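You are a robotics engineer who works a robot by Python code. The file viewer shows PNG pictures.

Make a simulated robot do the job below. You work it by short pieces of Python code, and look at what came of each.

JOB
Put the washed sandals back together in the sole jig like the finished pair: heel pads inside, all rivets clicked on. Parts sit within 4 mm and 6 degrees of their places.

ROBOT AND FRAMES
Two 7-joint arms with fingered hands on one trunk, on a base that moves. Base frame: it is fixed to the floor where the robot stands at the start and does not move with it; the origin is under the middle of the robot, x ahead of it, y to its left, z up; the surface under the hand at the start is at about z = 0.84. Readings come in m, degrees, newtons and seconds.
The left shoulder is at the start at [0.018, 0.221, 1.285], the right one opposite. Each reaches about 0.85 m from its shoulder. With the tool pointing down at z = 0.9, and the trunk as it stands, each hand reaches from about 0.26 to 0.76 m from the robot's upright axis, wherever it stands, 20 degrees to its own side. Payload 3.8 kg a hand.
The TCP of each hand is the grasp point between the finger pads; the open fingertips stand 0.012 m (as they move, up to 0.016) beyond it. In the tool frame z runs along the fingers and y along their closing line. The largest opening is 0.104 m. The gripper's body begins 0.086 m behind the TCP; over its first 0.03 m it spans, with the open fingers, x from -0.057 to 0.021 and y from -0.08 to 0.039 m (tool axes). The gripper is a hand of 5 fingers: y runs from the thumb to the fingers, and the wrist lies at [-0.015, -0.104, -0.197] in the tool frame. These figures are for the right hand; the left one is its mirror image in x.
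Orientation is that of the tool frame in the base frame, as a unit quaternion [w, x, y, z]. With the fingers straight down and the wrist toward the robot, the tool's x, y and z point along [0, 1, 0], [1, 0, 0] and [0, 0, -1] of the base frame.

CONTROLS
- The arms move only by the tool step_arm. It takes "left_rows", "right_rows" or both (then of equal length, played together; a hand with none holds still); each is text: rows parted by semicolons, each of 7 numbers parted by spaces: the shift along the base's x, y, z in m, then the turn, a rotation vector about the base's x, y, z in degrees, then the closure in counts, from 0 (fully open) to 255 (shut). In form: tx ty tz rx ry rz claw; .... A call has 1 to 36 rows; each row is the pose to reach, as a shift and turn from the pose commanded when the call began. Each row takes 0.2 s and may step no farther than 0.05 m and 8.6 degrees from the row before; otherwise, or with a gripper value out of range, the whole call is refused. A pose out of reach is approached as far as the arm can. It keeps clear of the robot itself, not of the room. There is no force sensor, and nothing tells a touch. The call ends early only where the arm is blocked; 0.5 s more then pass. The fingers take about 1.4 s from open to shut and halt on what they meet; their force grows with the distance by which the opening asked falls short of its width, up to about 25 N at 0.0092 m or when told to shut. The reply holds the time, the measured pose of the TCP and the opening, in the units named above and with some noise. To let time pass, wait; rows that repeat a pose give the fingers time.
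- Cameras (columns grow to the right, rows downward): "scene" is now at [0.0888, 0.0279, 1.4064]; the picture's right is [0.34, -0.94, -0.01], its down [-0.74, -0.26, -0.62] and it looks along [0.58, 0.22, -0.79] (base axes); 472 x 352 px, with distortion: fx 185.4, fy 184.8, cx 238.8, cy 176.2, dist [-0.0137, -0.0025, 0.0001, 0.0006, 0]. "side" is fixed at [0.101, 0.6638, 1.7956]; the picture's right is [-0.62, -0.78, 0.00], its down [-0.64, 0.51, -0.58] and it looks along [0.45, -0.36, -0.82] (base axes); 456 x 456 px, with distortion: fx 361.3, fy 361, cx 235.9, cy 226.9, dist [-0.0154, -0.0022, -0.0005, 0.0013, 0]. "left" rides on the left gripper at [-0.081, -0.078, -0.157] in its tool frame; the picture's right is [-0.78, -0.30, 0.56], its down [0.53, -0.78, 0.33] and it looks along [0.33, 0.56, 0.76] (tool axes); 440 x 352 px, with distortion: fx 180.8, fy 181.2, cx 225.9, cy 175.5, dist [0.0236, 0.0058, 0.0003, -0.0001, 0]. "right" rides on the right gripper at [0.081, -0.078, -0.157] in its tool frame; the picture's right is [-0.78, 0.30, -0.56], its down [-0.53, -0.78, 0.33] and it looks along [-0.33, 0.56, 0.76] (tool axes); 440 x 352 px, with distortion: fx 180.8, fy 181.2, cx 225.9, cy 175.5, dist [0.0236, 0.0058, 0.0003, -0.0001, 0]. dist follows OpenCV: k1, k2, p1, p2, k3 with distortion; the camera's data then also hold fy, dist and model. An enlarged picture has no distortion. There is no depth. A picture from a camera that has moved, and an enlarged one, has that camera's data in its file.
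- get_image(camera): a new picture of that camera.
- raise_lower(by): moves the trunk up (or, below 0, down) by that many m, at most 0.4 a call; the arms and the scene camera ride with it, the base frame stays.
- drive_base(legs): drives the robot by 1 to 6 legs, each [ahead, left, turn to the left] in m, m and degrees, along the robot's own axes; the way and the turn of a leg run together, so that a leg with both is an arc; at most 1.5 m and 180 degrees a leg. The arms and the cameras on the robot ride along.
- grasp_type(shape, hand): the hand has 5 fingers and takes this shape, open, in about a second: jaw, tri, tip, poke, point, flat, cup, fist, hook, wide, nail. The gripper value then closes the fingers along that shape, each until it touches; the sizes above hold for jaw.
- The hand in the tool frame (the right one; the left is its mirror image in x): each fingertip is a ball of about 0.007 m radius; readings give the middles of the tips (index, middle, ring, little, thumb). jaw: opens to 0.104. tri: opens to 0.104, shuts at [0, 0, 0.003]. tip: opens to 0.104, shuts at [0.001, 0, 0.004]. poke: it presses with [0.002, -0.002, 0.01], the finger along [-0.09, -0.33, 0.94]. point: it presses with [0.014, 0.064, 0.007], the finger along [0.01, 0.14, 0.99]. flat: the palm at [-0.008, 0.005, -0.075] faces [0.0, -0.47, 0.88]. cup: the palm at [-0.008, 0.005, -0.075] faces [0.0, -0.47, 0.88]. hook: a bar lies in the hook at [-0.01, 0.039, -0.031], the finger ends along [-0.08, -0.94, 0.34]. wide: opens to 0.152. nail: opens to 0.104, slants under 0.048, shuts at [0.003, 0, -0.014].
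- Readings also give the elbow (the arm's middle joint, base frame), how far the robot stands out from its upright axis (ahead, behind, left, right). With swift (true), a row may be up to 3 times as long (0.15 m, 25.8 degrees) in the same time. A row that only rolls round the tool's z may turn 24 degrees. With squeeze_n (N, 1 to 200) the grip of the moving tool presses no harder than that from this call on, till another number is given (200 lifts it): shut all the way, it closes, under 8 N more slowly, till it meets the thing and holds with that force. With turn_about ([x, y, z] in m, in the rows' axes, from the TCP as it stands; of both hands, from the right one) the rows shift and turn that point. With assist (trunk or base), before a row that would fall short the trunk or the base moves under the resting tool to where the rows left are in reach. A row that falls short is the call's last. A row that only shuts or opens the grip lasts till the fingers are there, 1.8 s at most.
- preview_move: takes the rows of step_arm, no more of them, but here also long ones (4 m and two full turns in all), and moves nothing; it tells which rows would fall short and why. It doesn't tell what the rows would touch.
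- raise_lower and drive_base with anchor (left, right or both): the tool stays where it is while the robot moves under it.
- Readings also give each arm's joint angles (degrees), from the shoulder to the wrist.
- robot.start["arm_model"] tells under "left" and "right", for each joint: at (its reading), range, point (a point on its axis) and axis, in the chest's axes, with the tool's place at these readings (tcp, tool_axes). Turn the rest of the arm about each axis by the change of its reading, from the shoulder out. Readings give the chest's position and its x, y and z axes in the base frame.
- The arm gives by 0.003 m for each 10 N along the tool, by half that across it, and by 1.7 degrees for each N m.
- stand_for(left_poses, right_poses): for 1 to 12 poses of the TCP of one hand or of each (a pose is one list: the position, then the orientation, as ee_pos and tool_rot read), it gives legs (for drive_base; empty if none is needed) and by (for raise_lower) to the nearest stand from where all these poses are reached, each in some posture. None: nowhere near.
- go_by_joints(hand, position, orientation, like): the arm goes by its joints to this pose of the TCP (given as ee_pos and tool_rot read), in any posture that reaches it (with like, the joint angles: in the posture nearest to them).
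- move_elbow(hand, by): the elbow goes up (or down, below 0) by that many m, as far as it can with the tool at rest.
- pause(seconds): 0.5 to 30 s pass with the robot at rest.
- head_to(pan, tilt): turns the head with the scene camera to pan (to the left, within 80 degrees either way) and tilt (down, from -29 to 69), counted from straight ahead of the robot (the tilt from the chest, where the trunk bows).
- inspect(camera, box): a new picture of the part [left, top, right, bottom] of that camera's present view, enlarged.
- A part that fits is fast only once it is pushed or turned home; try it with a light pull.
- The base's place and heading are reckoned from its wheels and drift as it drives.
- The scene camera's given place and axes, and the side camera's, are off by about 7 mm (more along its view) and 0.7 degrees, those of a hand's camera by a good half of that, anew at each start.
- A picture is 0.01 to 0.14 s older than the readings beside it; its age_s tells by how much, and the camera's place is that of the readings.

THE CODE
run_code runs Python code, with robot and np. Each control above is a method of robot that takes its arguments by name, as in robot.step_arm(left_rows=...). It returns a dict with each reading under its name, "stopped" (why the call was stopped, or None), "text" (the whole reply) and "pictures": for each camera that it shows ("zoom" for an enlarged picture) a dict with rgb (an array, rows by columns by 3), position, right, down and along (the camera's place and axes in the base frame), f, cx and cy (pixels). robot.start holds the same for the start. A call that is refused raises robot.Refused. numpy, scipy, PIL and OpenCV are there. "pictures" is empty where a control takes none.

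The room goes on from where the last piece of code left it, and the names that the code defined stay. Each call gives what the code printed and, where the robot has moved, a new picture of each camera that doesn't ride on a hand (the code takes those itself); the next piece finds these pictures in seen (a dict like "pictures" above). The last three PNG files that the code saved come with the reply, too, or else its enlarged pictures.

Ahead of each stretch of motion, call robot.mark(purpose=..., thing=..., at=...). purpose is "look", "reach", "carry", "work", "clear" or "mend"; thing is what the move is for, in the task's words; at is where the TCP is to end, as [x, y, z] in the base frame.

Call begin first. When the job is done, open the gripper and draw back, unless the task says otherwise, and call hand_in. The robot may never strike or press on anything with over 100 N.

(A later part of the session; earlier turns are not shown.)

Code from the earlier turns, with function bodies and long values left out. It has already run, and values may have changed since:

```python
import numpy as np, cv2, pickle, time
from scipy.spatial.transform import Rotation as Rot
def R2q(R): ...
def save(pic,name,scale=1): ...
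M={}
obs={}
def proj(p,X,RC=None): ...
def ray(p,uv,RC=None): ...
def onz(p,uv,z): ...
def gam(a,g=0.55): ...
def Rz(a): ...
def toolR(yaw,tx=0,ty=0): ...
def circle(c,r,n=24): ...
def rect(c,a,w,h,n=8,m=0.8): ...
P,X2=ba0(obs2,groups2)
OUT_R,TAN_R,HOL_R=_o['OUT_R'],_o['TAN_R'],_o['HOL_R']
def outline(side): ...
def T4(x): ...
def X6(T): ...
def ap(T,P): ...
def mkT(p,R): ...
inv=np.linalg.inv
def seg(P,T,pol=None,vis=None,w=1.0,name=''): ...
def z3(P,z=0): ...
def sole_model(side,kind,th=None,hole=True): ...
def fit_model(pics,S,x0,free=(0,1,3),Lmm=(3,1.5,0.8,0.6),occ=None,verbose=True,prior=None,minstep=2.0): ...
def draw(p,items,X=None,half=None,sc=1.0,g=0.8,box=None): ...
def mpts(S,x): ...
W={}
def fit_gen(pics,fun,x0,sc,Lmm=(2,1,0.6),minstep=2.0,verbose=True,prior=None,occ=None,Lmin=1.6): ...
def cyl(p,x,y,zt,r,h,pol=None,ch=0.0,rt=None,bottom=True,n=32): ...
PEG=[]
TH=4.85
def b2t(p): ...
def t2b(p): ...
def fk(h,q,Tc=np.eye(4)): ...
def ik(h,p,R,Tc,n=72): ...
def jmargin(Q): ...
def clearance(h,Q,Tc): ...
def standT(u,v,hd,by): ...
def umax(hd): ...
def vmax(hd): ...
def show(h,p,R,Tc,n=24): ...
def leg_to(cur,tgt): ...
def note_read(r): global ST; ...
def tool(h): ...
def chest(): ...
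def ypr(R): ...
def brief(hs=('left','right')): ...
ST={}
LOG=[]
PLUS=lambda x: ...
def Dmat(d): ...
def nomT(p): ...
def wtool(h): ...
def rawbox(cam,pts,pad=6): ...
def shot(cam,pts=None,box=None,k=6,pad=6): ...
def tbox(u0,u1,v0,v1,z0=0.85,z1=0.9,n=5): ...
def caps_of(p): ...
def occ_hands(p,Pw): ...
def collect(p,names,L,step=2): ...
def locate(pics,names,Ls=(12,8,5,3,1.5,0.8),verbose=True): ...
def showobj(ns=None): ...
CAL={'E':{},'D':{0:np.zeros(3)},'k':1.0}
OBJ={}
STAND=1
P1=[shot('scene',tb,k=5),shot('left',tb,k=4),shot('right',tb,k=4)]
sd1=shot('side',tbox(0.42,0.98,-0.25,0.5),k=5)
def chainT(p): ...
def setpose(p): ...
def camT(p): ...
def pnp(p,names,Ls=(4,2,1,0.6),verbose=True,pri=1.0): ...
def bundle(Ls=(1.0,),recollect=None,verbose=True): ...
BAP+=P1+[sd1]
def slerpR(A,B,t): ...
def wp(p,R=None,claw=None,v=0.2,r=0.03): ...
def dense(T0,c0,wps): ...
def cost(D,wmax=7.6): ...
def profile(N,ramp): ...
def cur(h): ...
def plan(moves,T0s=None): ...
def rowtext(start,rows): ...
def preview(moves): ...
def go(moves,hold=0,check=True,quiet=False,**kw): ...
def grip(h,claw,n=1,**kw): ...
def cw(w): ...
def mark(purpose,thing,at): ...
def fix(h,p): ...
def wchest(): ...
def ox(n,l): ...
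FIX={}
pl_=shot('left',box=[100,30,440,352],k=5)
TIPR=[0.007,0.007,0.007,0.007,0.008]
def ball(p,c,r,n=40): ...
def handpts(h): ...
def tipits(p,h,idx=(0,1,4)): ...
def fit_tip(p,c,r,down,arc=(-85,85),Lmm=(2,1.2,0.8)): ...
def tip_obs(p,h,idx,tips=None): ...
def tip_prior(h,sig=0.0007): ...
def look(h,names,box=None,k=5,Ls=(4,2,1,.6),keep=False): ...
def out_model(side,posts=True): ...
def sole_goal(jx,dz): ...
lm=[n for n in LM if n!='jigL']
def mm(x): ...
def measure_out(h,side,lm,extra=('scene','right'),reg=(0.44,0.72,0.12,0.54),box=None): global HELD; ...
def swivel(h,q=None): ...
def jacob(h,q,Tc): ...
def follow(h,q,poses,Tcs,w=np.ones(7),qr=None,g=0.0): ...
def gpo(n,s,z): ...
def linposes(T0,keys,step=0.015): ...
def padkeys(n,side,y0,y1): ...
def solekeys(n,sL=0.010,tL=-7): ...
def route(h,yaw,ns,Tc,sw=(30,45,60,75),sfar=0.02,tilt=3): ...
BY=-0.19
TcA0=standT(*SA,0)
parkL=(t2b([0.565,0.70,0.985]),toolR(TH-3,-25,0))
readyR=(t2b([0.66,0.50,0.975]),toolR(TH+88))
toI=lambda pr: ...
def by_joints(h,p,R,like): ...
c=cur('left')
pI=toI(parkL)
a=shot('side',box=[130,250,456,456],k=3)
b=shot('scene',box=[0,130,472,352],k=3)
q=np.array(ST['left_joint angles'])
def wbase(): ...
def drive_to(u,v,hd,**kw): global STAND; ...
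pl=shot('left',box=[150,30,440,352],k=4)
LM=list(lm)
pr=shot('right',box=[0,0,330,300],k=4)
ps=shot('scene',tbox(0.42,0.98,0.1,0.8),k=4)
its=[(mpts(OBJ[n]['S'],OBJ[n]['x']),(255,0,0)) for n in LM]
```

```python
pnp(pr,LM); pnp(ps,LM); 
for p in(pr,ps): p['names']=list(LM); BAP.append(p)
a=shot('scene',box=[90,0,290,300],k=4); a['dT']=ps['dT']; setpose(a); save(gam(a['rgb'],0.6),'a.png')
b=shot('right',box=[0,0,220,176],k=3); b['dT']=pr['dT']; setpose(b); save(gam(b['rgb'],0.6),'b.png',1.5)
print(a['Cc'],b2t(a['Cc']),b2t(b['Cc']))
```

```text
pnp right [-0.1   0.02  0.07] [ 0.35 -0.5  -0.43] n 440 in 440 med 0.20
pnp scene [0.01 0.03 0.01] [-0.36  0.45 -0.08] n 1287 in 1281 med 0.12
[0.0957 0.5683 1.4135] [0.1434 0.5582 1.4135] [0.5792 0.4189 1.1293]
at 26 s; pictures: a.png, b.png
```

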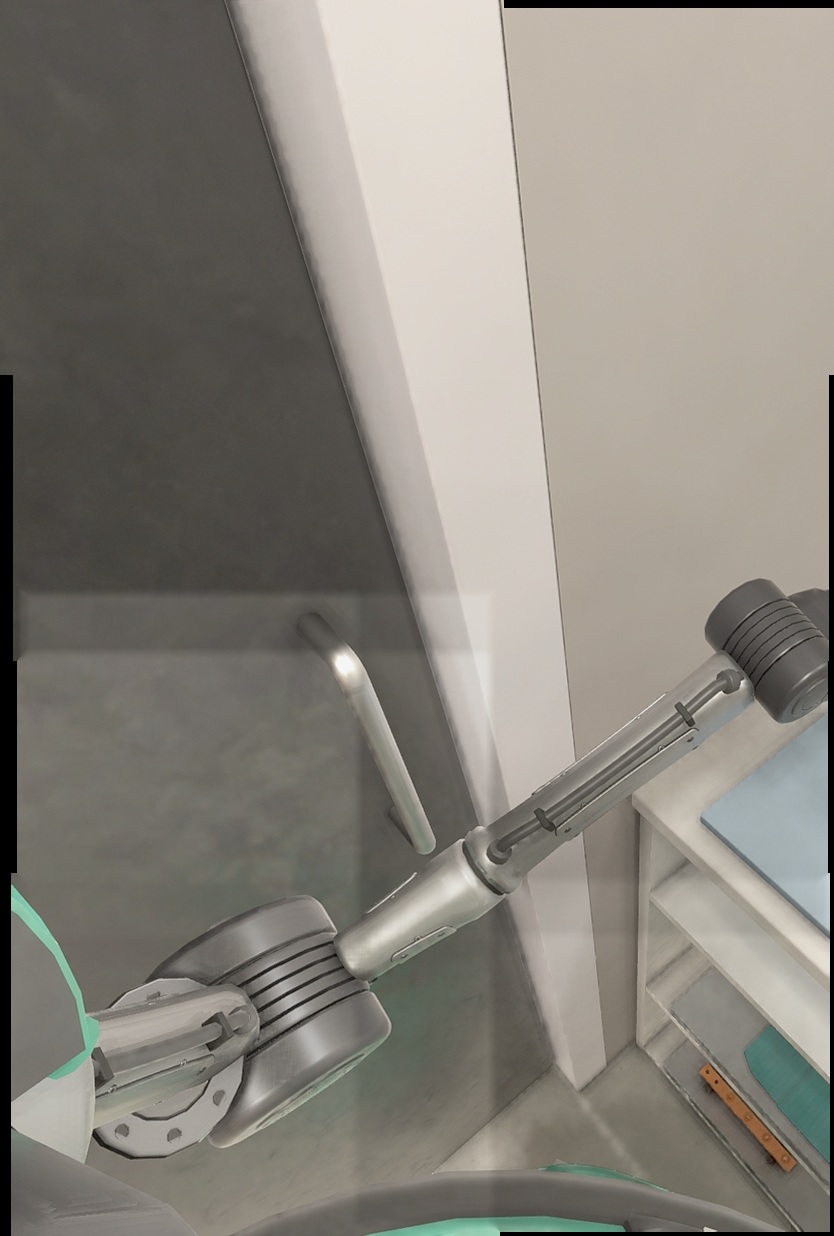

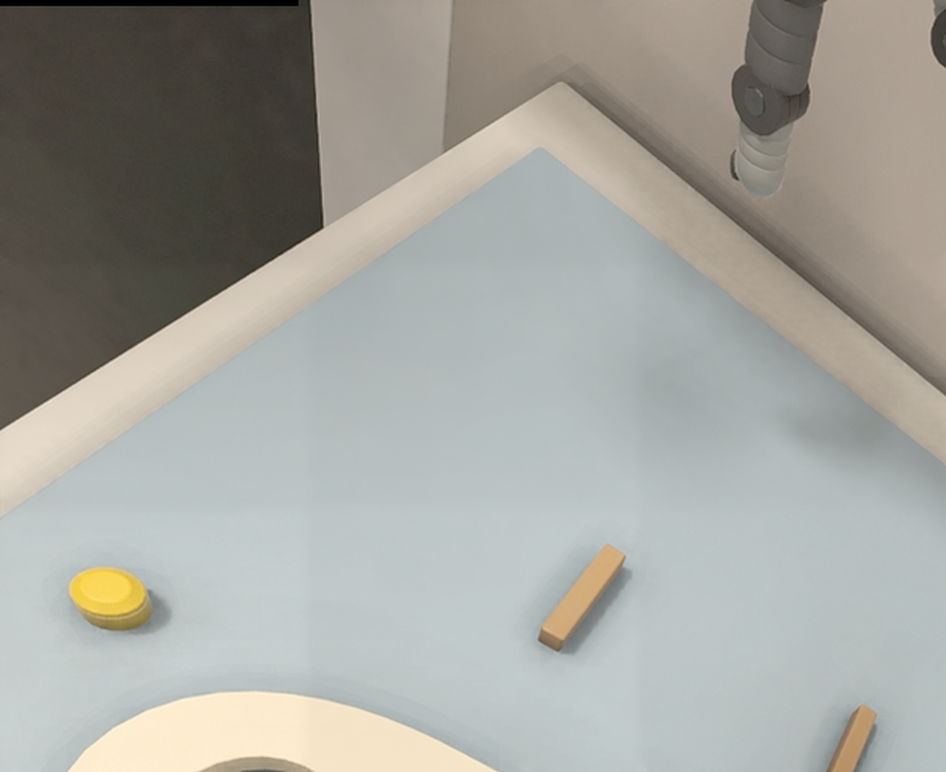

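```python
def onv(p,uv,v):
    C,d=ray(p,uv); C,d=b2t(C),b2t(d); return C+d*(v-C[1])/d[1]
for n,uv in dict(door_corner=(556,1064),door_edge=(435,1172),frame_corner=(578,1091),frame_r=(606,1066),cab=(637,1046)).items(): print(n,b2t(onz(a,uv,0.0)))
print('table corner',b2t(onz(a,(634,798),0.845)))
for n,uv in dict(top=(310,622),bot=(393,815)).items(): print(n,onv(a,uv,0.925))
for v in(0.89,0.88,0.87,0.86): print(v,onv(a,(347,668),v),onv(a,(426,845),v))
q=np.array(ST['left_joint angles']); f=fk('left',q,wchest()); print('E',b2t(f['E']),'a4',b2t(f['a4']),'W',b2t(f['W']),'a6',b2t(f['a6']),'S',b2t(f['S']),swivel('left'))
for n,uv in dict(outer=(300,898),outer2=(165,965),inner=(390,1030),inner2=(222,1145)).items():
    C,d=ray(a,uv); t=(f['E']-C)@d; print(n,b2t(C+d*t-f['E']))
bw=b2t([*wbase()[:2],0]); Tcs=[standT(bw[0],bw[1],wbase()[2]-TH,b) for b in np.linspace(0,BY,15)]; c=cur('left')
Q=follow('left',q,[(c[:3,3],c[:3,:3])]*15,Tcs)
for i in(4,9,14): f=fk('left',Q[i],Tcs[i]); print(Q[i].round(),b2t(f['E']),b2t(f['a4']))
```

```text
door_corner [0.2767 0.9125 0.    ]
door_edge [0.0225 0.9125 0.    ]
frame_corner [0.2783 0.8519 0.    ]
frame_r [0.3419 0.8508 0.    ]
cab [0.4063 0.8395 0.    ]
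table corner [0.391  0.8332 0.845 ]
top [0.2145 0.925  1.1102]
bot [0.2098 0.925  0.8992]
0.89 [0.2158 0.89   1.0974] [0.2166 0.89   0.8885]
0.88 [0.2136 0.88   1.1069] [0.2144 0.88   0.9043]
0.87 [0.2114 0.87   1.1164] [0.2122 0.87   0.9201]
0.86 [0.2092 0.86   1.126 ] [0.21  0.86  0.936]
E [0.0828 0.7754 1.0207] a4 [0.06   0.945  0.3217] W [0.3923 0.7219 1.1199] a6 [0.1397 0.979  0.1488] S [-0.0148  0.6917  1.2845] 20.997242537563288
outer [0.0433 0.0348 0.0216]
outer2 [-0.0233  0.0385  0.0328]
inner [ 0.0429 -0.0412 -0.0194]
inner2 [-0.0442 -0.0403 -0.0062]
[ 27.   7. -35. 109.  11. -61.  10.] [0.1074 0.7841 0.9689] [0.0362 0.9476 0.3174]
[ 36.   4. -34. 116.  12. -74.  11.] [0.1497 0.7915 0.9095] [0.0024 0.9511 0.3088]
[ 46.  -0. -32. 120.  13. -86.  12.] [0.2039 0.7963 0.8609] [-0.0309  0.9551  0.2946]
at 26 s; pictures: none, as the robot has not moved
```

```python
c=cur('left'); pk=(t2b([0.56,0.695,0.975]),toolR(TH-3,-62,0))
ps_,idx=linposes((c[:3,3],c[:3,:3]),[pk]); q=follow('left',ST['left_joint angles'],ps_,wchest())[-1]; f=fk('left',q,wchest()); print(q.round(),b2t(f['E']),b2t(f['W']))
Q=follow('left',q,[pk]*15,Tcs)
for i in(4,9,14): f=fk('left',Q[i],Tcs[i]); print(Q[i].round(),b2t(f['E']),b2t(f['a4']))
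f=fk('left',Q[-1],Tcs[-1]); assert b2t(f['E'])[0]<0.13 and b2t(f['E'])[1]<0.81
mark('clear','left arm',pk[0])
go({'left':[wp(*pk)]})
print(b2t(ap(Dmat(CAL['D'][STAND]),ST['left_elbow'])))
```

```text
[  4.   7. -31.  93.  -1.   7.   9.] [0.0091 0.7288 0.9943] [0.3378 0.7217 0.9754]
[  5.   8. -31. 105.  -1.  -3.   9.] [0.011  0.7374 0.9377] [0.0333 0.9916 0.1248]
[  9.   8. -31. 118.  -1. -15.   8.] [0.0278 0.747  0.8672] [0.0378 0.9916 0.1241]
[ 15.   6. -32. 129.  -1. -29.   8.] [0.0624 0.7543 0.7977] [0.041  0.9921 0.1185]
left 7 rows; off [-1.   0.3 -0.2] [-0.06  0.13 -0.01]
left p [504.2 729.6 974.8] ypr [  1.04 -61.87  -0.07] w 95.3 tri q [  4.   7. -31.  94.  -6.   7.  13.] E [0.017 0.722 0.992] cl 0.021
t 27.9 base [0.0391, 0.4929, 33.4] chest [0.0213, 0.4795, 1.2857] out [0.575, 0.345, 0.34, 0.536]
[0.0117 0.7251 0.9922]
at 28 s; pictures: scene, side
```

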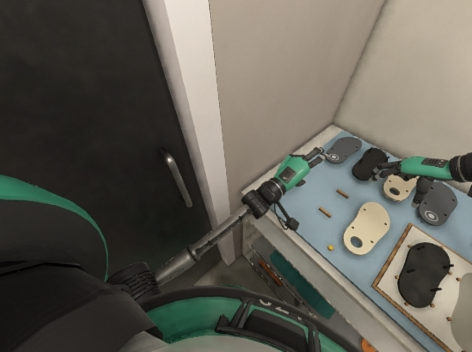

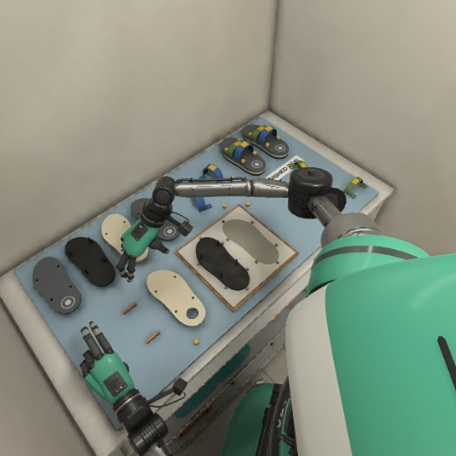

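```python
mark('reach','right outsole',ox('outR',[0.015,0,0]))
r=note_read(robot.raise_lower(by=-0.19,anchor='both')); FIX.clear(); brief(); print(ST['chest axes'],ST['trunk travel left (down, up)'])
print(b2t(wchest()[:3,3]),b2t(standT(bw[0],bw[1],wbase()[2]-TH,-0.19)[:3,3]), 'swivel',swivel('right'))
r=note_read(robot.head_to(pan=-42,tilt=36))
```

```text
left p [505.4 728.3 976.5] ypr [  1.04 -62.06  -0.25] w 95.3 tri q [ 18.   7. -33. 129.  -2. -30.  11.] E [0.073 0.759 0.794] cl -0.013
right p [621.5 536.3 975.5] ypr [91.51 -0.13  0.09] w 102.0 tri q [ 70.  69. -35. 102. 102. -83. -28.] E [0.478 0.145 1.038] cl 0.076
t 31.2 base [0.0392, 0.4929, 33.4] chest [0.0686, 0.5083, 1.0916] out [0.575, 0.345, 0.34, 0.56]
[[0.8143, 0.5384, -0.2169], [-0.5515, 0.8342, 0.0001], [0.181, 0.1196, 0.9762]] [-0.166, 0.29]
[0.109  0.5052 1.0916] [0.1084 0.509  1.096 ] swivel 61.654364271972156
at 33 s; pictures: scene, side
```

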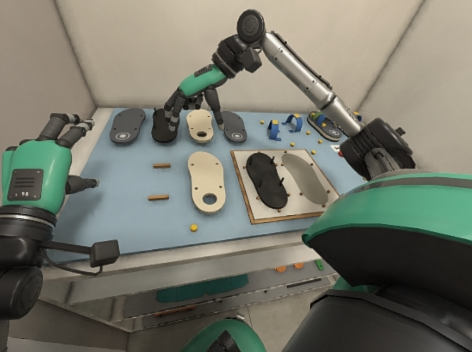

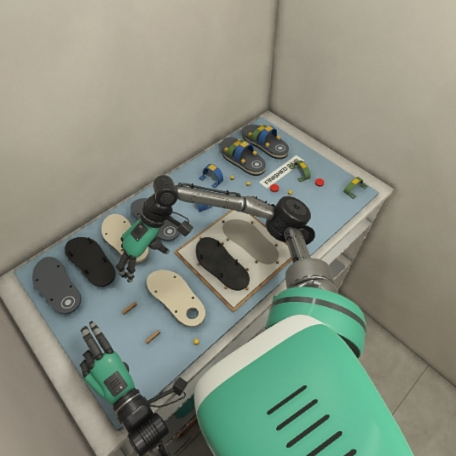

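```python
jc=(OBJ['jigL']['x'][:3]+OBJ['jigR']['x'][:3])/2
p0=M['scene0']; c0=np.mean([onz(p0,obs['scene0'][k],jc[2]-0.0012) for k in('jFL','jFR','jNL','jNR')],0)
def plate_fun(p,x): return [seg(*rect(np.array([x[0],x[1],x[2]]),np.radians(x[3]),x[4],x[5],24,0.95),pol=[-.6,-1,-1.2])]
xp=fit_gen([M['scene0'],M['left0'],M['side0'],P1[0],P1[2],sd1],plate_fun,[*c0,4.85,0.251,0.259],[1e-3]*3+[.2,1e-3,1e-3],Lmm=(2,1,.6),occ=occ_hands)
OBJ['plate']=dict(x=np.r_[xp[:4],0,0],S=[seg(*rect(np.zeros(3),0,xp[4]/CAL['k'],xp[5]/CAL['k'],40,0.97),pol=[-.6,-1,-1.2])])
# pegs, in the new map
Tp=T4(OBJ['plate']['x']); S=[]; PEGL=[]
for i,x_ in enumerate(PEG):
    j='jigL' if i<6 else 'jigR'; c=ox(j,ap(inv(T4(W[j])),x_[:3]))
    y=fit_gen([M['scene0'],M['left0'],M['side0'],P1[0],P1[2],pl_],lambda p,x:cyl(p,x[0],x[1],x[2],0.004,x[2]-xp[2],pol=[.6,1,1.2],ch=0.001),c,[1e-3]*3,Lmm=(1,.6),verbose=False,occ=occ_hands)
    l=ap(inv(Tp),y); PEGL.append(l)
print((np.array(PEGL)*1000).round(1))
for n in ['r%d'%i for i in range(1,9)]+['pad1','pad2']:
    c=W[n][:3]+[-0.002,-0.004,0.0035]
    pcs=[M['scene0'],M['left0'],M['right0'],M['side0'],P1[0],P1[1],P1[2],sd1]
    fun=(lambda p,x:cyl(p,*x[:3],0.00675,0.011,pol=[-.6,0,1],ch=0.002)) if n[0]=='r' else (lambda p,x:cyl(p,*x[:3],0.0158,0.0085,pol=[-1,1,1],ch=0.0005))
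    c[:2]=onz(M['scene0'],proj({'f':M['scene0']['f'],'cx':M['scene0']['cx'],'cy':M['scene0']['cy'],'position':0,'Rc':P['scene0'][0],'Cc':P['scene0'][1]},W[n][:3]),c[2])[:2]
    print(n,end=' '); y=fit_gen(pcs,fun,c,[1e-3]*3,Lmm=(2,1,.6),occ=occ_hands)
    OBJ[n]=dict(x=np.r_[y,0,0,0],S=[seg(*circle([0,0,-0.002],0.00675,32),pol=[-.6,0,1],vis='back',w=.5)] if n[0]=='r' else [seg(*circle([0,0,-0.0005],0.0158,48),pol=[-1,1,1],vis='back',w=.5)])
LM.append('plate')
for p in BAP:
    if p['cam']!='side' or True:
        p['names']=p['names']+['plate']
ps=shot('scene',tbox(0.42,0.98,0.1,0.8),k=5); pnp(ps,LM,Ls=(8,5,3,1.5,.7),pri=3); ps['names']=list(LM)
pr=shot('right',box=[0,0,330,300],k=4); pnp(pr,LM); pr['names']=list(LM); BAP+=[ps,pr]
bundle(Ls=(0.8,)); showobj(LM)
```

```text
[557.01 297.81 858.64   4.86 249.47 259.33] scene 96/96 0.12 | left 96/96 0.09 | side 57/57 0.13 | scene 96/96 0.10 | right 86/86 0.15 | side 96/96 0.15
[[ 112.    47.5    6.5]
 [  45.9  113.2    6.5]
 [  50.5   10.4    6.5]
 [ -67.4  105.1    6.4]
 [ -66.9   18.8    6.4]
 [-111.1   63.1    6.4]
 [ 111.9  -47.5    6.5]
 [  50.5  -10.3    6.4]
 [  45.9 -113.2    6.4]
 [ -66.9  -18.8    6.4]
 [ -67.4 -105.     6.3]
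 [-111.1  -63.     6.5]]
r1 [407.73 550.44 862.31] scene 50/50 0.30 | left 50/50 0.10 | side 48/48 0.07 | scene 49/49 0.20 | left 45/45 0.39 | side 48/48 0.08
r2 [558.48  17.58 862.66] scene 50/50 0.29 | left 49/49 0.30 | right 48/48 0.16 | scene 44/44 0.22 | side 50/50 0.25
r3 [632.41   2.87 862.57] scene 50/50 0.26 | left 50/50 0.17 | right 50/50 0.12 | side 50/50 0.25
r4 [682.36 150.26 862.54] scene 52/52 0.26 | left 50/50 0.14 | right 50/50 0.12 | scene 50/50 0.24 | right 49/49 0.27 | side 50/50 0.21
r5 [723.77 215.51 862.51] scene 50/50 0.25 | left 50/50 0.14 | right 51/51 0.21 | scene 50/50 0.35 | right 50/50 0.22 | side 50/50 0.26
r6 [752.15  89.67 862.37] scene 50/50 0.22 | left 52/52 0.11 | right 50/50 0.25 | side 15/15 0.10 | scene 51/51 0.30 | right 50/50 0.29 | side 50/50 0.25
r7 [810.15 116.46 862.37] scene 50/50 0.35 | left 50/50 0.16 | right 50/50 0.22 | side 50/50 0.28 | scene 50/50 0.29 | right 51/51 0.31 | side 50/50 0.27
r8 [871.19 296.42 862.4 ] scene 31/33 0.28 | left 49/50 0.17 | right 50/50 0.18 | side 50/50 0.18 | scene 51/51 0.32 | left 51/51 0.14 | right 50/50 0.28 | side 50/50 0.30
pad1 [680.28  31.53 860.6 ] scene 51/51 0.18 | left 46/51 0.24 | right 50/50 0.29 | scene 46/46 0.27 | side 50/50 0.23
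pad2 [ 601.41 -110.76  860.33] scene 50/50 0.17 | right 48/48 0.15 | side 28/28 0.29 | right 18/18 0.11
pnp scene [-0.03  0.03  0.03] [ 0.17 -2.55  0.55] n 1864 in 1855 med 0.14
pnp right [-0.06  0.03  0.03] [ 0.6  -0.51  0.45] n 440 in 439 med 0.21
scene [0.12 0.15 0.39] [ 1.35 -5.09 -4.59] sd [0.45 0.43 0.58]
side [ 0.38 -0.24 -0.07] [ 5.14 -3.78  2.77] sd [0.86 0.68 0.9 ]
left [ 0.26 -0.31 -0.25] [ 4.06  1.03 -6.73] sd [0.26 0.28 0.48]
right [0.39 0.04 0.22] [-0.44  1.93  3.13] sd [0.32 0.32 0.53]
D 1 [-1.51  3.86] 0.309
D 2 [-0.14 10.16] 0.793
k 0.9968 sd z 0.51
  scene 0 [ 0.    0.01 -0.01] [-0.22 -0.18 -0.13] 1086 0.11
  side 0 [ 0.  0. -0.] [ 0. -0.  0.] 1082 0.12
  left 0 [ 0.09 -0.08 -0.02] [ 0.4   0.17 -0.68] 691 0.13
  right 0 [-0.01 -0.    0.01] [ 0.08  0.32 -0.46] 530 0.12
  scene 1 [0.   0.01 0.  ] [-0.12  0.16 -0.13] 832 0.12
  left 1 [-0.03 -0.02  0.04] [ 0.37 -0.56  0.13] 648 0.13
  right 1 [ 0.11 -0.04 -0.06] [-0.31  0.13 -0.08] 722 0.13
  side 1 [-0. -0.  0.] [-0.  0. -0.] 614 0.14
  left 1 [ 0.01 -0.06  0.04] [-0.49 -0.4   0.82] 701 0.13
  left 1 [ 0.03  0.05 -0.03] [-0.03  0.48 -0.11] 666 0.16
  scene 1 [-0.02 -0.01  0.01] [0.09 0.03 0.11] 573 0.13
  left 1 [ 0.02  0.06 -0.01] [ 0.25 -0.7   0.2 ] 400 0.15
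  left 1 [-0.04 -0.01 -0.05] [ 0.76  0.38 -0.45] 315 0.15
  right 1 [-0.03  0.02  0.02] [0.05 0.63 0.7 ] 614 0.19
  left 1 [-0.03  0.07  0.02] [-0.52 -0.38 -0.33] 492 0.13
  right 2 [-0.03  0.01  0.03] [ 0.43  0.24 -0.45] 171 0.18
  scene 2 [ 0.02 -0.02 -0.  ] [-0.45  0.51  0.02] 525 0.11
  scene 2 [-0.    0.01  0.  ] [-0.03 -0.72  0.28] 679 0.14
  right 2 [ 0.01  0.04 -0.01] [0.65 0.22 0.39] 171 0.19
insL [752.34 771.87 868.64   4.92]
insR [781.27 420.88 868.69   4.93]
midL [774.07 540.15 870.68   4.9 ]
midR [507.34 518.38 870.75   4.93]
outR [766.45 655.94 868.35   5.  ]
jigR [526.79 232.41 859.43   4.94]
b1p [792.82 275.93 903.54 -10.65]
b2p [856.35 166.43 903.52  14.15]
g1p [ 680.52 -102.9   883.7   -15.39]
g2p [ 514.62 -188.04  883.74   94.53]
f1p [856.15  25.1  929.79  95.04]
f2p [866.87 -99.32 929.78  95.28]
logoF1 [791.68  18.93 877.61  -0.  ]
logoF2 [ 802.26 -104.56  877.62   -0.  ]
label [727.37 -48.78 851.4    4.88]
plate [557.24 297.62 858.34   4.91]
at 33 s; pictures: 730_zoom.png, 731_zoom.png, 732_zoom.png
```

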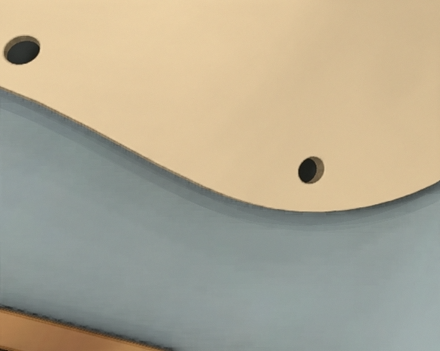

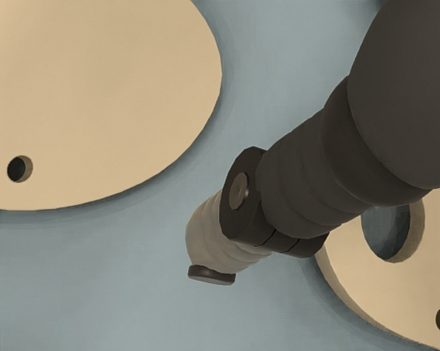

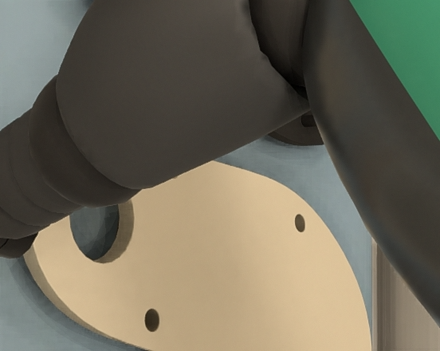

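```python
k_=CAL['k']; OUT_R=OUT_R*k_; HOL_R=HOL_R*k_
for o in OBJ.values():
    for s in o['S']: s['P']=s['P']*k_
for p in BAP:
    for n,g in p.get('cor',{}).items(): g[0]=g[0]*k_
    p['frozen']=True
CAL['k']=1.0; np.savez('/workdir/outline.npz',OUT_R=OUT_R,TAN_R=TAN_R,HOL_R=HOL_R)
def sim(moves):
    pl=plan(moves); ok=True
    for h,(st,rows) in pl.items():
        Tc=wchest(); Q=follow(h,ST[h+'_joint angles'],[(r[0],r[1]) for r in rows],Tc); cl=clearance(h,Q,Tc)
        print('sim',h,len(rows),'rows q',Q[-1].round(),'sw %.0f'%swivel(h,Q[-1]),'cl min %.3f end %.3f'%(cl.min(),cl[-1]),'jm min %.0f end %.0f'%(jmargin(Q).min(),jmargin(Q[-1])),'d %.3f'%ik(h,rows[-1][0],rows[-1][1],Tc,4)[1])
        ok&=cl.min()>0.012
    return ok
def sgo(moves,**kw):
    assert sim(moves),'too near the room'
    return go(moves,**kw)
def sole_grip(n,s,ty,depth,h='right'):
    Q,_=outline(n[-1]); l=Q[Q[:,1]>0];r_=Q[Q[:,1]<0]; l=l[np.argsort(l[:,0])];r_=r_[np.argsort(r_[:,0])]
    f=lambda a,ss:np.mean(np.interp(ss,*a.T))
    tc=(f(l,[s-.0085,s+.0085])+f(r_,[s]))/2
    R=toolR(OBJ[n]['x'][3]+90,-0.9,ty)
    return ox(n,[s,tc,-depth])-R@[0,0,0.0042],R
fix('right',pr)
g,Rg=sole_grip('outR',0.024,-2.5,0.004)
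mark('reach','right outsole',g)
sgo({'right':[wp(g+[-0.01,0,0.06],Rg,cw(0.096),r=0.03),wp(g+[0,0,0.018],Rg,v=0.12)]})
p=look('right',LM,keep=True)
print('tips in sole frame',(ap(inv(T4(OBJ['outR']['x'])),handpts('right'))*1000).round(1)[[0,1,4]])
its=tip_obs(p,'right',(0,1,4))
save(draw(p,tipits(p,'right')+[(mpts(OBJ[n]['S'],OBJ[n]['x']),(0,255,0)) for n in LM],sc=0.8),'a.png')
```

```text
sim right 9 rows q [ 93.  26. -47.  26.  85. -80. -68.] sw 47 cl min 0.062 end 0.094 jm min 24 end 24 d 0.617
right 9 rows; off [ 2.6 -0.6 -0.7] [-0.24 -0.06 -0.11]
right p [797.  643.1 885.3] ypr [94.11 -0.64 -2.51] w 96.6 tri q [ 94.  24. -45.  23.  82. -81. -70.] E [0.542 0.368 1.06 ] cl 0.091
t 34.9 base [0.0391, 0.4929, 33.4] chest [0.0684, 0.5081, 1.0916] out [0.778, 0.345, 0.34, 0.443]
pnp right [0.14 0.06 0.04] [0.22 0.32 0.46] n 380 in 349 med 0.17
right true [792.15 656.73 885.91] [94.93 -0.79 -2.49]
tips in sole frame [[ 17.2  54.   14.2]
 [ 34.6  53.8  14.7]
 [ 25.6 -56.9  14. ]]
right 0 [0.37 0.47]
right 1 [-0.01  0.05]
right 4 [0.23 0.62]
at 35 s; pictures: scene, side, a.png
```

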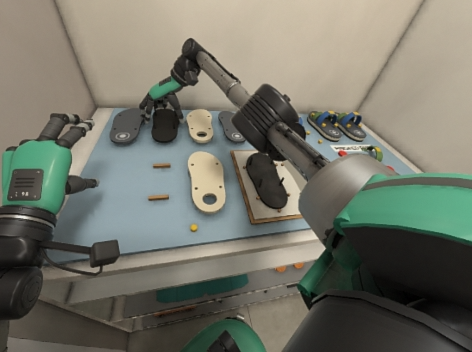

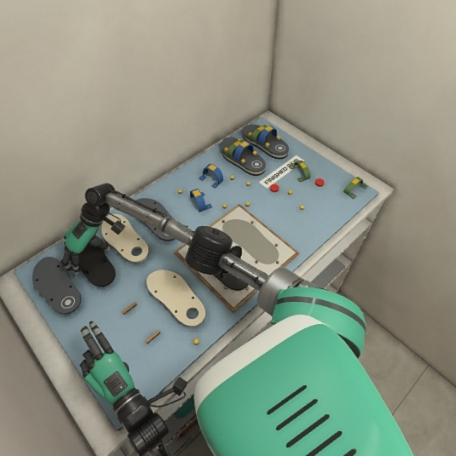

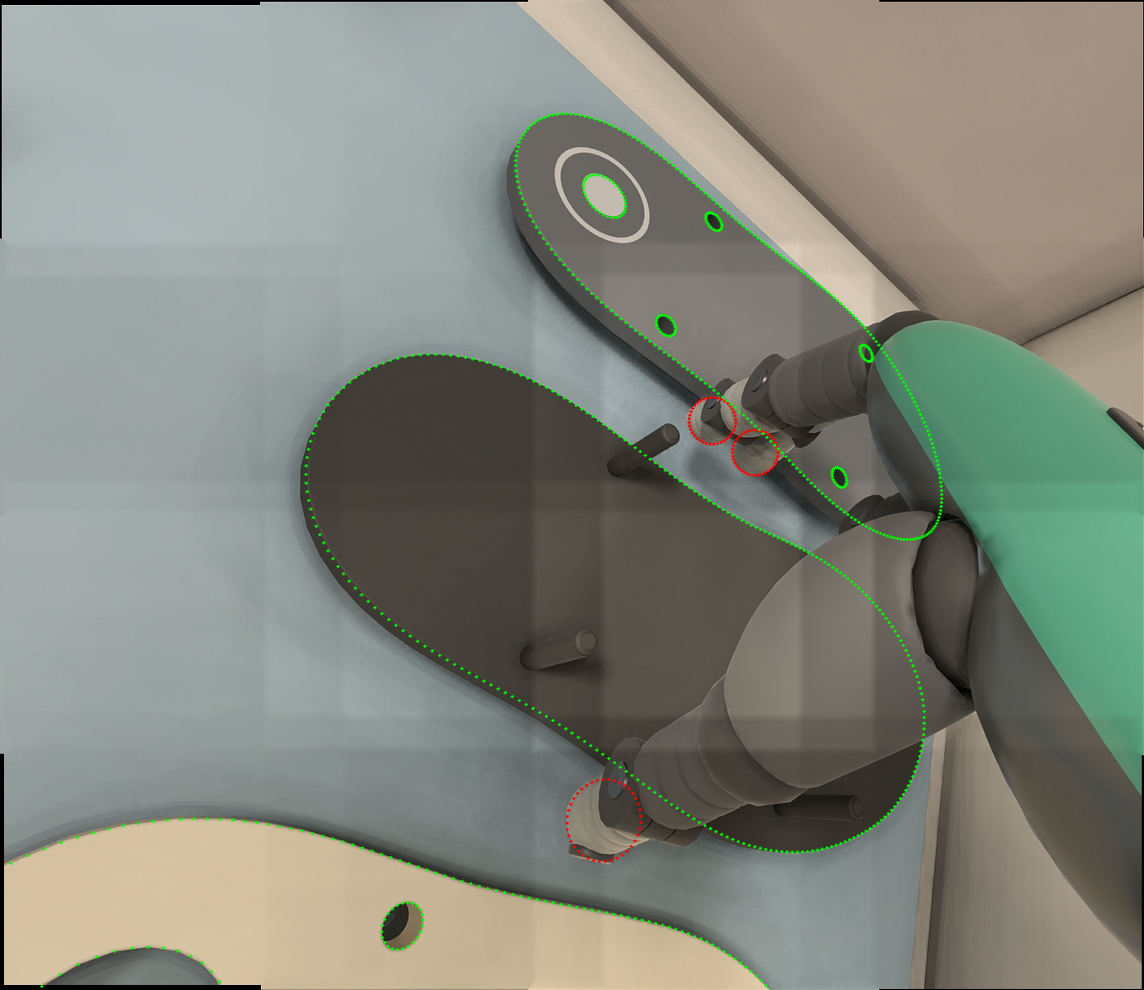

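```python
g,Rg=sole_grip('outR',0.024,-2.5,0.0036)
sgo({'right':[wp(g,Rg,v=0.08)]})
p=look('right',LM)
tp=ap(inv(T4(OBJ['outR']['x'])),handpts('right'))[[0,1,4]]; print('tips in sole frame',(tp*1000).round(1))
assert (abs(tp[:,2]+0.003)<0.0022).all()
grip('right',255,squeeze_n=22)
LM.remove('outR')
p=look('right',LM)
ps=shot('scene',ox('outR',z3(outline('R')[0])),k=6,pad=14); pnp(ps,LM)
x=fit_model([p,ps],out_model('R'),OBJ['outR']['x'],free=range(6),occ=occ_hands); print(mm(OBJ['outR']['x']))
print('tips in sole frame',(ap(inv(T4(x)),handpts('right'))*1000).round(1)[[0,1,4]]); HELD=inv(cur('right'))@T4(x)
save(draw(p,tipits(p,'right')+[(mpts(out_model('R')(p,x),x),(0,255,0))],sc=0.8),'a.png')
```

```text
sim right 3 rows q [ 91.  25. -45.  26.  83. -79. -69.] sw 45 cl min 0.091 end 0.091 jm min 22 end 24 d 0.618
right 3 rows; off [-0.9  0.1 -0.5] [-0.14 -0.13 -0.19]
right p [794.2 643.4 867.8] ypr [93.99 -0.6  -2.64] w 96.6 tri q [ 90.  26. -44.  27.  83. -80. -68.] E [0.538 0.364 1.046] cl 0.088
t 36.0 base [0.0392, 0.4929, 33.4] chest [0.0684, 0.5081, 1.0916] out [0.775, 0.345, 0.34, 0.44]
pnp right [0.19 0.04 0.01] [-0.07  0.47  0.38] n 339 in 311 med 0.25
right true [788.98 657.23 868.39] [94.86 -0.77 -2.61]
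tips in sole frame [[ 14.1  54.8  -3.4]
 [ 31.5  54.5  -2.8]
 [ 22.5 -56.1  -3.5]]
right w 79.0 [[7.9, 44.2, 3.5], [-9.3, 45.1, 4.3], [-25.3, -6.7, -57.3], [-35.8, -8.0, -62.8], [-1.1, -45.7, 3.1]]
pnp right [ 0.18  0.03 -0.  ] [-0.14  0.52  0.25] n 278 in 251 med 0.24
right true [789.16 657.25 868.68] [94.88 -0.76 -2.63]
pnp scene [0.   0.03 0.  ] [ 0.49 -0.37 -0.01] n 321 in 319 med 0.15
[766.73 656.05 868.45   5.06  -0.    -0.33] right n=100 in=82 med=0.22 | scene n=63 in=46 med=0.21
[766.45 655.94 868.35   5.     0.     0.  ]
tips in sole frame [[ 14.8  43.5  -3.1]
 [ 32.   44.3  -3.2]
 [ 23.5 -46.4  -3.6]]
at 37 s; pictures: scene, side, a.png
```

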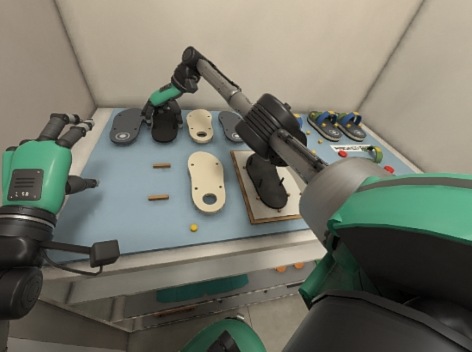

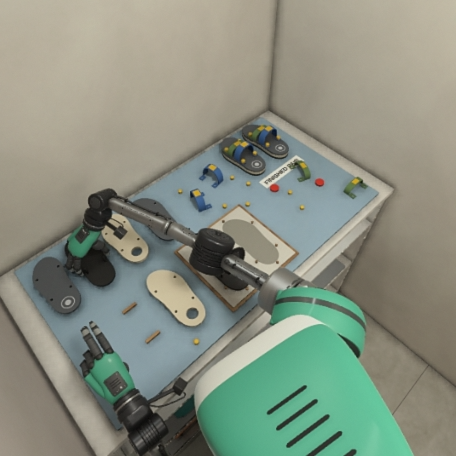

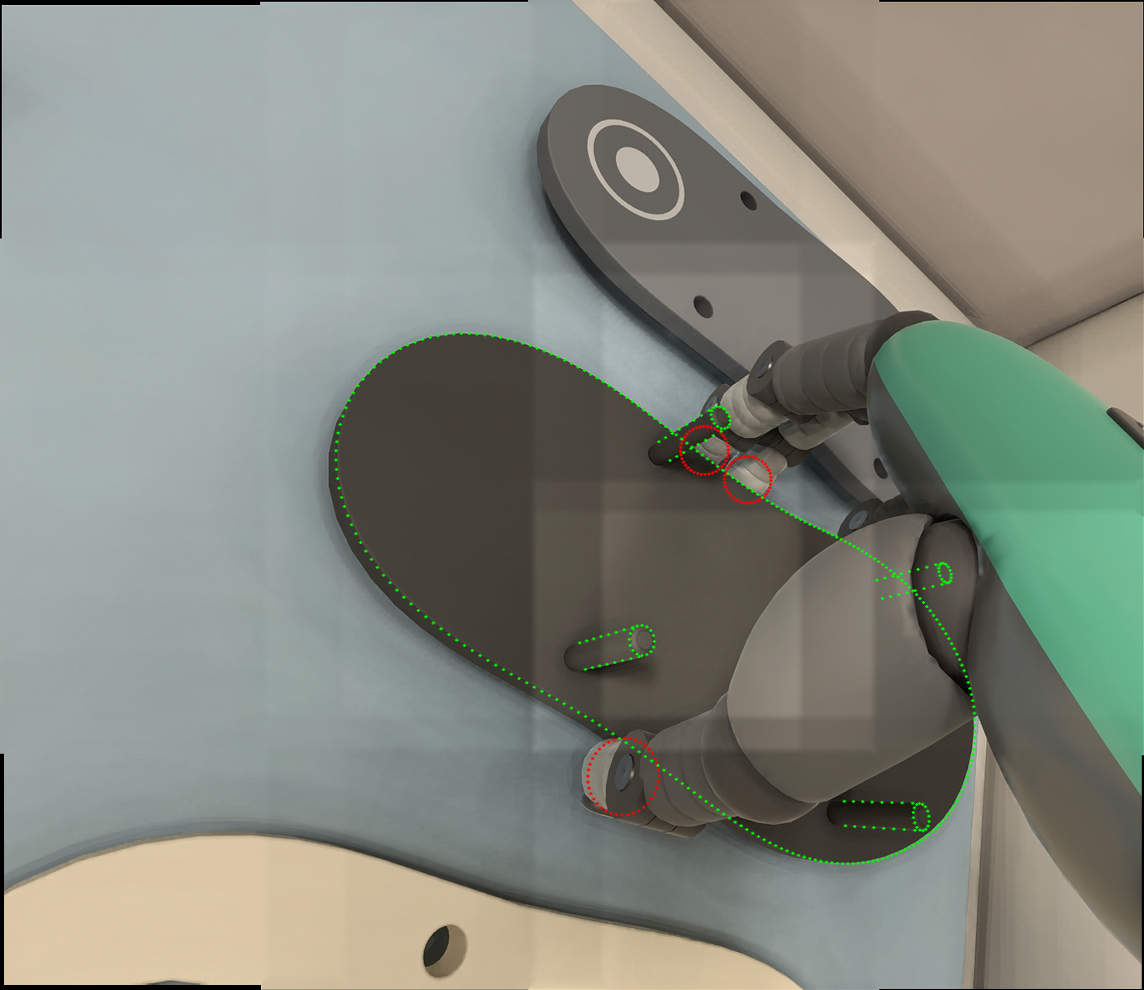

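```python
def goal(x,dz,h='right',droop=0.0):
    T=T4(x).copy(); T[2,3]+=dz
    s0=inv(HELD)[:3,3]; Dr=mkT(s0,Rot.from_euler('y',droop,degrees=True).as_matrix())@mkT(-s0,np.eye(3))
    return T@inv(HELD@Dr)
JZ=OBJ['plate']['x'][2]
jx=OBJ['jigR']['x'].copy(); jx[2]=JZ+0.008
Tg=goal(jx,0.013,droop=1.5); c=cur('right')[:3,3]
mv={'right':[wp(c+[-0.004,0,0.03],v=0.12,r=0.015),wp([c[0]-0.04,c[1]-0.04,0.932],r=0.03),wp([*Tg[:2,3],0.932],Tg[:3,:3],r=0.025),wp(Tg[:3,3],Tg[:3,:3],v=0.1)]}
sim(mv); preview(mv)
```

```text
sim right 18 rows q [  60.  131.  -74.  110.  152.  -63. -102.] sw 110 cl min 0.052 end 0.134 jm min 10 end 12 d 0.405
18 rows: every row is in reach
at 37 s; pictures: scene, side
```

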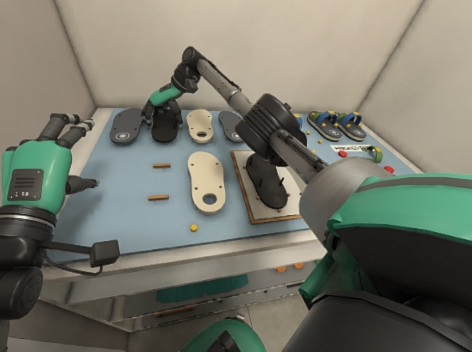

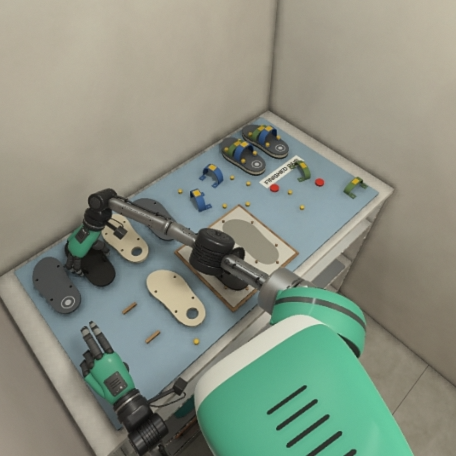

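```python
mark('carry','right outsole',goal(jx,0.004)[:3,3])
go(mv); print('swivel',swivel('right'))
OBJ['outL']['S']=[s for s in sole_model('L','out')]
ps=shot('scene',tbox(0.42,0.72,0.1,0.56),k=6); lm=[n for n in LM if n!='jigR']; pnp(ps,lm)
x=fit_model([ps,pr,pl],out_model('L'),OBJ['outL']['x'],free=(0,1,2,3),occ=occ_hands); OBJ['outL']['x']=x
lm.append('outL')
p=look('right',lm,box=[30,20,350,320],Ls=(5,3,2,1,.6))
x=fit_model([p,ps],out_model('R'),X6(cur('right')@HELD),free=range(6),occ=occ_hands,Lmm=(4,3,1.5,.8,.6))
print('in hand change',mm(X6(inv(cur('right')@HELD)@T4(x)))); HELD=inv(cur('right'))@T4(x); print('rel to jig',mm(X6(inv(T4(jx))@T4(x))))
save(draw(p,[(mpts(out_model('R')(p,x),x),(0,255,0))]+[(mpts(OBJ[n]['S'],OBJ[n]['x']),(255,0,0)) for n in lm],sc=0.8),'a.png'); save(draw(ps,[(mpts(out_model('R')(ps,x),x),(0,255,0))],sc=0.8),'b.png')
```

```text
right 18 rows; off [-0.5 -1.2 -1.2] [0.41 0.37 0.19]
right p [547.4 222.3 878.8] ypr [94.06 -1.05 -3.48] w 75.7 tri q [ 71. 129. -78. 110. 145. -67. -96.] E [0.251 0.046 1.172] cl 0.133
t 41.5 base [0.0391, 0.4929, 33.4] chest [0.0673, 0.51, 1.0903] out [0.56, 0.345, 0.34, 0.661]
swivel 101.16654421456643
pnp scene [-0.03  0.01  0.01] [ 0.1  -0.82  0.61] n 730 in 727 med 0.18
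[515.84 357.29 866.64   4.73   0.     0.  ] scene n=235 in=228 med=0.12 | left n=69 in=55 med=0.19
pnp right [ 0.11  0.02 -0.04] [-0.28  1.52 -0.53] n 870 in 863 med 0.16
right true [547.97 233.63 878.36] [94.94 -1.14 -3.49]
[526.39 232.21 878.6    6.08   0.34   0.41] right n=110 in=88 med=0.29 | scene n=154 in=150 med=0.10
in hand change [ 0.83 -0.27  0.77  0.95 -0.01  1.61]
rel to jig [-0.42 -0.16 12.26  1.14  0.34  0.41]
at 42 s; pictures: scene, side, a.png, b.png
```

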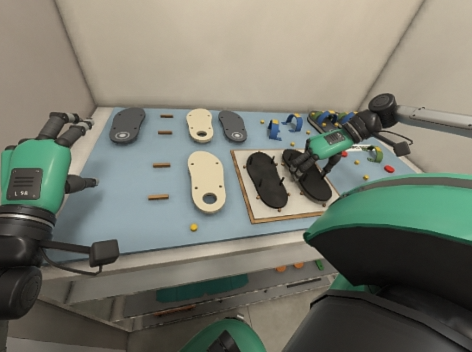

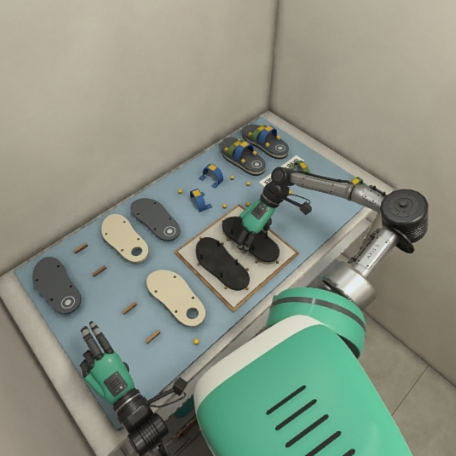

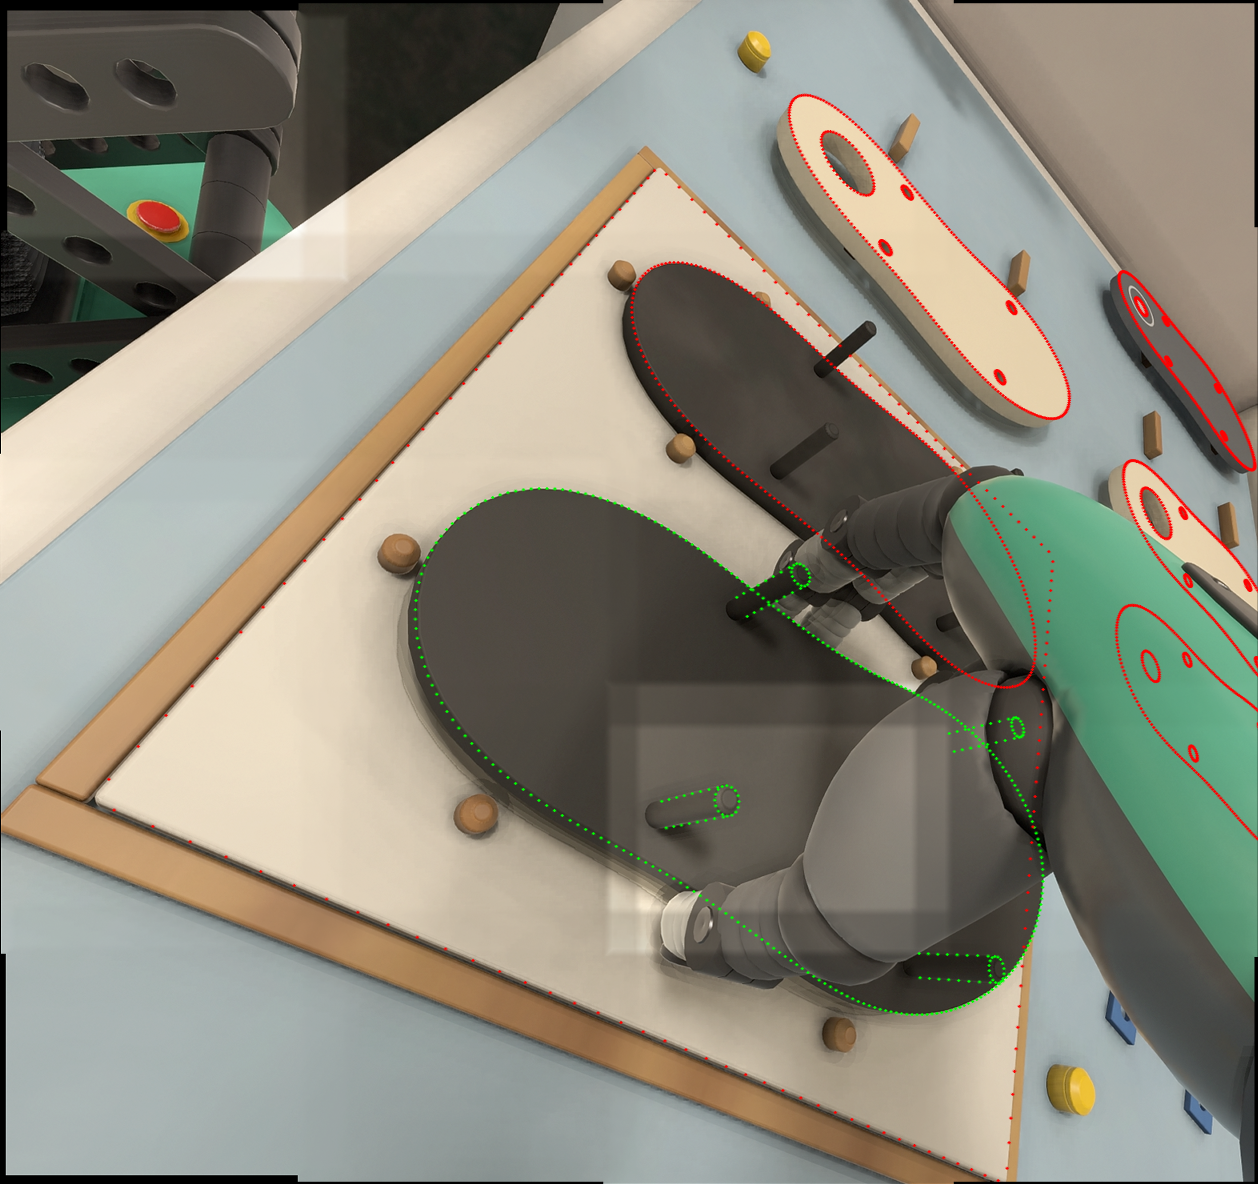

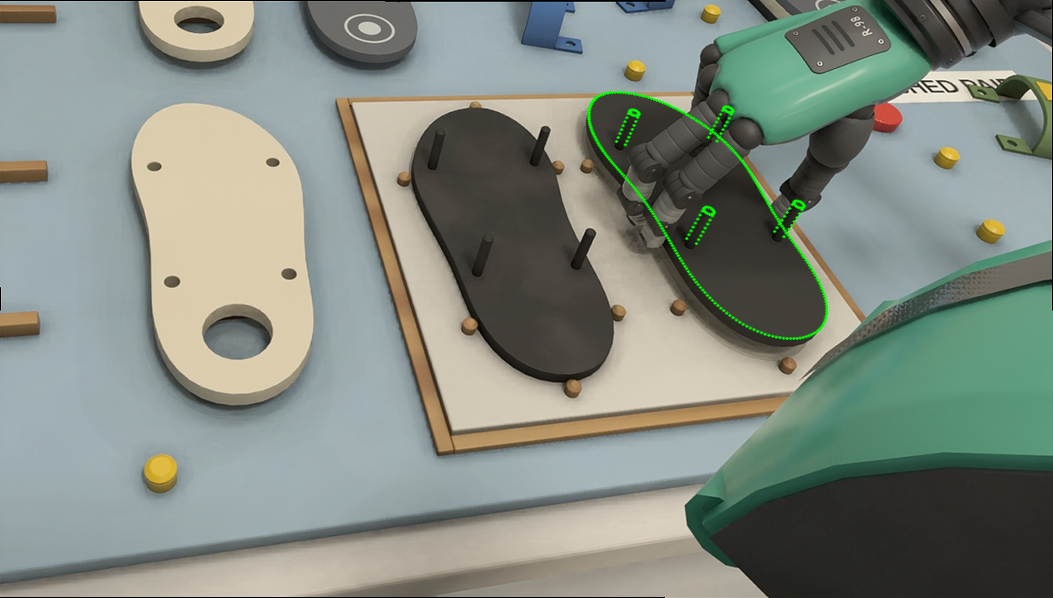

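```python
p['names']=list(lm); BAP.append(p)
T1=goal(jx,0.009); T2=goal(jx,0.0042)
go({'right':[wp(T1[:3,3],T1[:3,:3],v=0.03,r=0.002),wp(T2[:3,3],T2[:3,:3],v=0.03)]})
def meas(h,model,ref,lm,box=None,reg=(0.42,0.72,0.1,0.45),free=range(6),Lmm=(3,1.5,.8,.6),cams=('scene',),k=5):
    global HELD
    p=look(h,lm,box=box or ([30,20,350,320] if h=='right' else [90,20,410,320]),k=k); pics=[p]
    for c in cams:
        q=shot(c,tbox(*reg),k=6); pnp(q,lm); pics.append(q)
    x=fit_model(pics,model,X6(cur(h)@HELD),free=free,occ=occ_hands,Lmm=Lmm)
    print('in hand change',mm(X6(inv(cur(h)@HELD)@T4(x)))); HELD=inv(cur(h))@T4(x); rel=X6(inv(T4(ref))@T4(x)); print('rel',mm(rel))
    return x,rel,pics
x,rel,pics=meas('right',out_model('R'),jx,lm)
print('tips above plate',((handpts('right')[:,2]-JZ-TIPR)*1000).round(1))
save(draw(pics[0],[],sc=0.6),'a.png')
```

```text
right 3 rows; off [-0.6  0.7 -0.4] [-0.13 -0.16  0.1 ]
right p [547.3 222.8 870.5] ypr [93.04 -0.58 -4.05] w 75.7 tri q [ 71. 129. -79. 110. 144. -65. -96.] E [0.253 0.045 1.17 ] cl 0.126
t 42.5 base [0.0391, 0.4929, 33.4] chest [0.0671, 0.51, 1.0903] out [0.56, 0.345, 0.34, 0.659]
pnp right [ 0.11 -0.01  0.05] [1.14 0.44 0.96] n 894 in 887 med 0.16
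right true [549.1  232.99 871.52] [93.87 -0.68 -3.99]
pnp scene [-0.03  0.02 -0.01] [ 0.24 -0.81  0.37] n 593 in 587 med 0.14
[527.54 232.07 871.49   4.99  -0.12  -0.03] right n=111 in=94 med=0.29 | scene n=157 in=154 med=0.12
in hand change [ 0.05  0.09 -0.06  0.01  0.01  0.05]
rel [ 0.71 -0.4   5.15  0.05 -0.12 -0.03]
tips above plate [ 2.3  3.1 72.6 79.7  0.8]
at 42 s; pictures: scene, side, a.png
```

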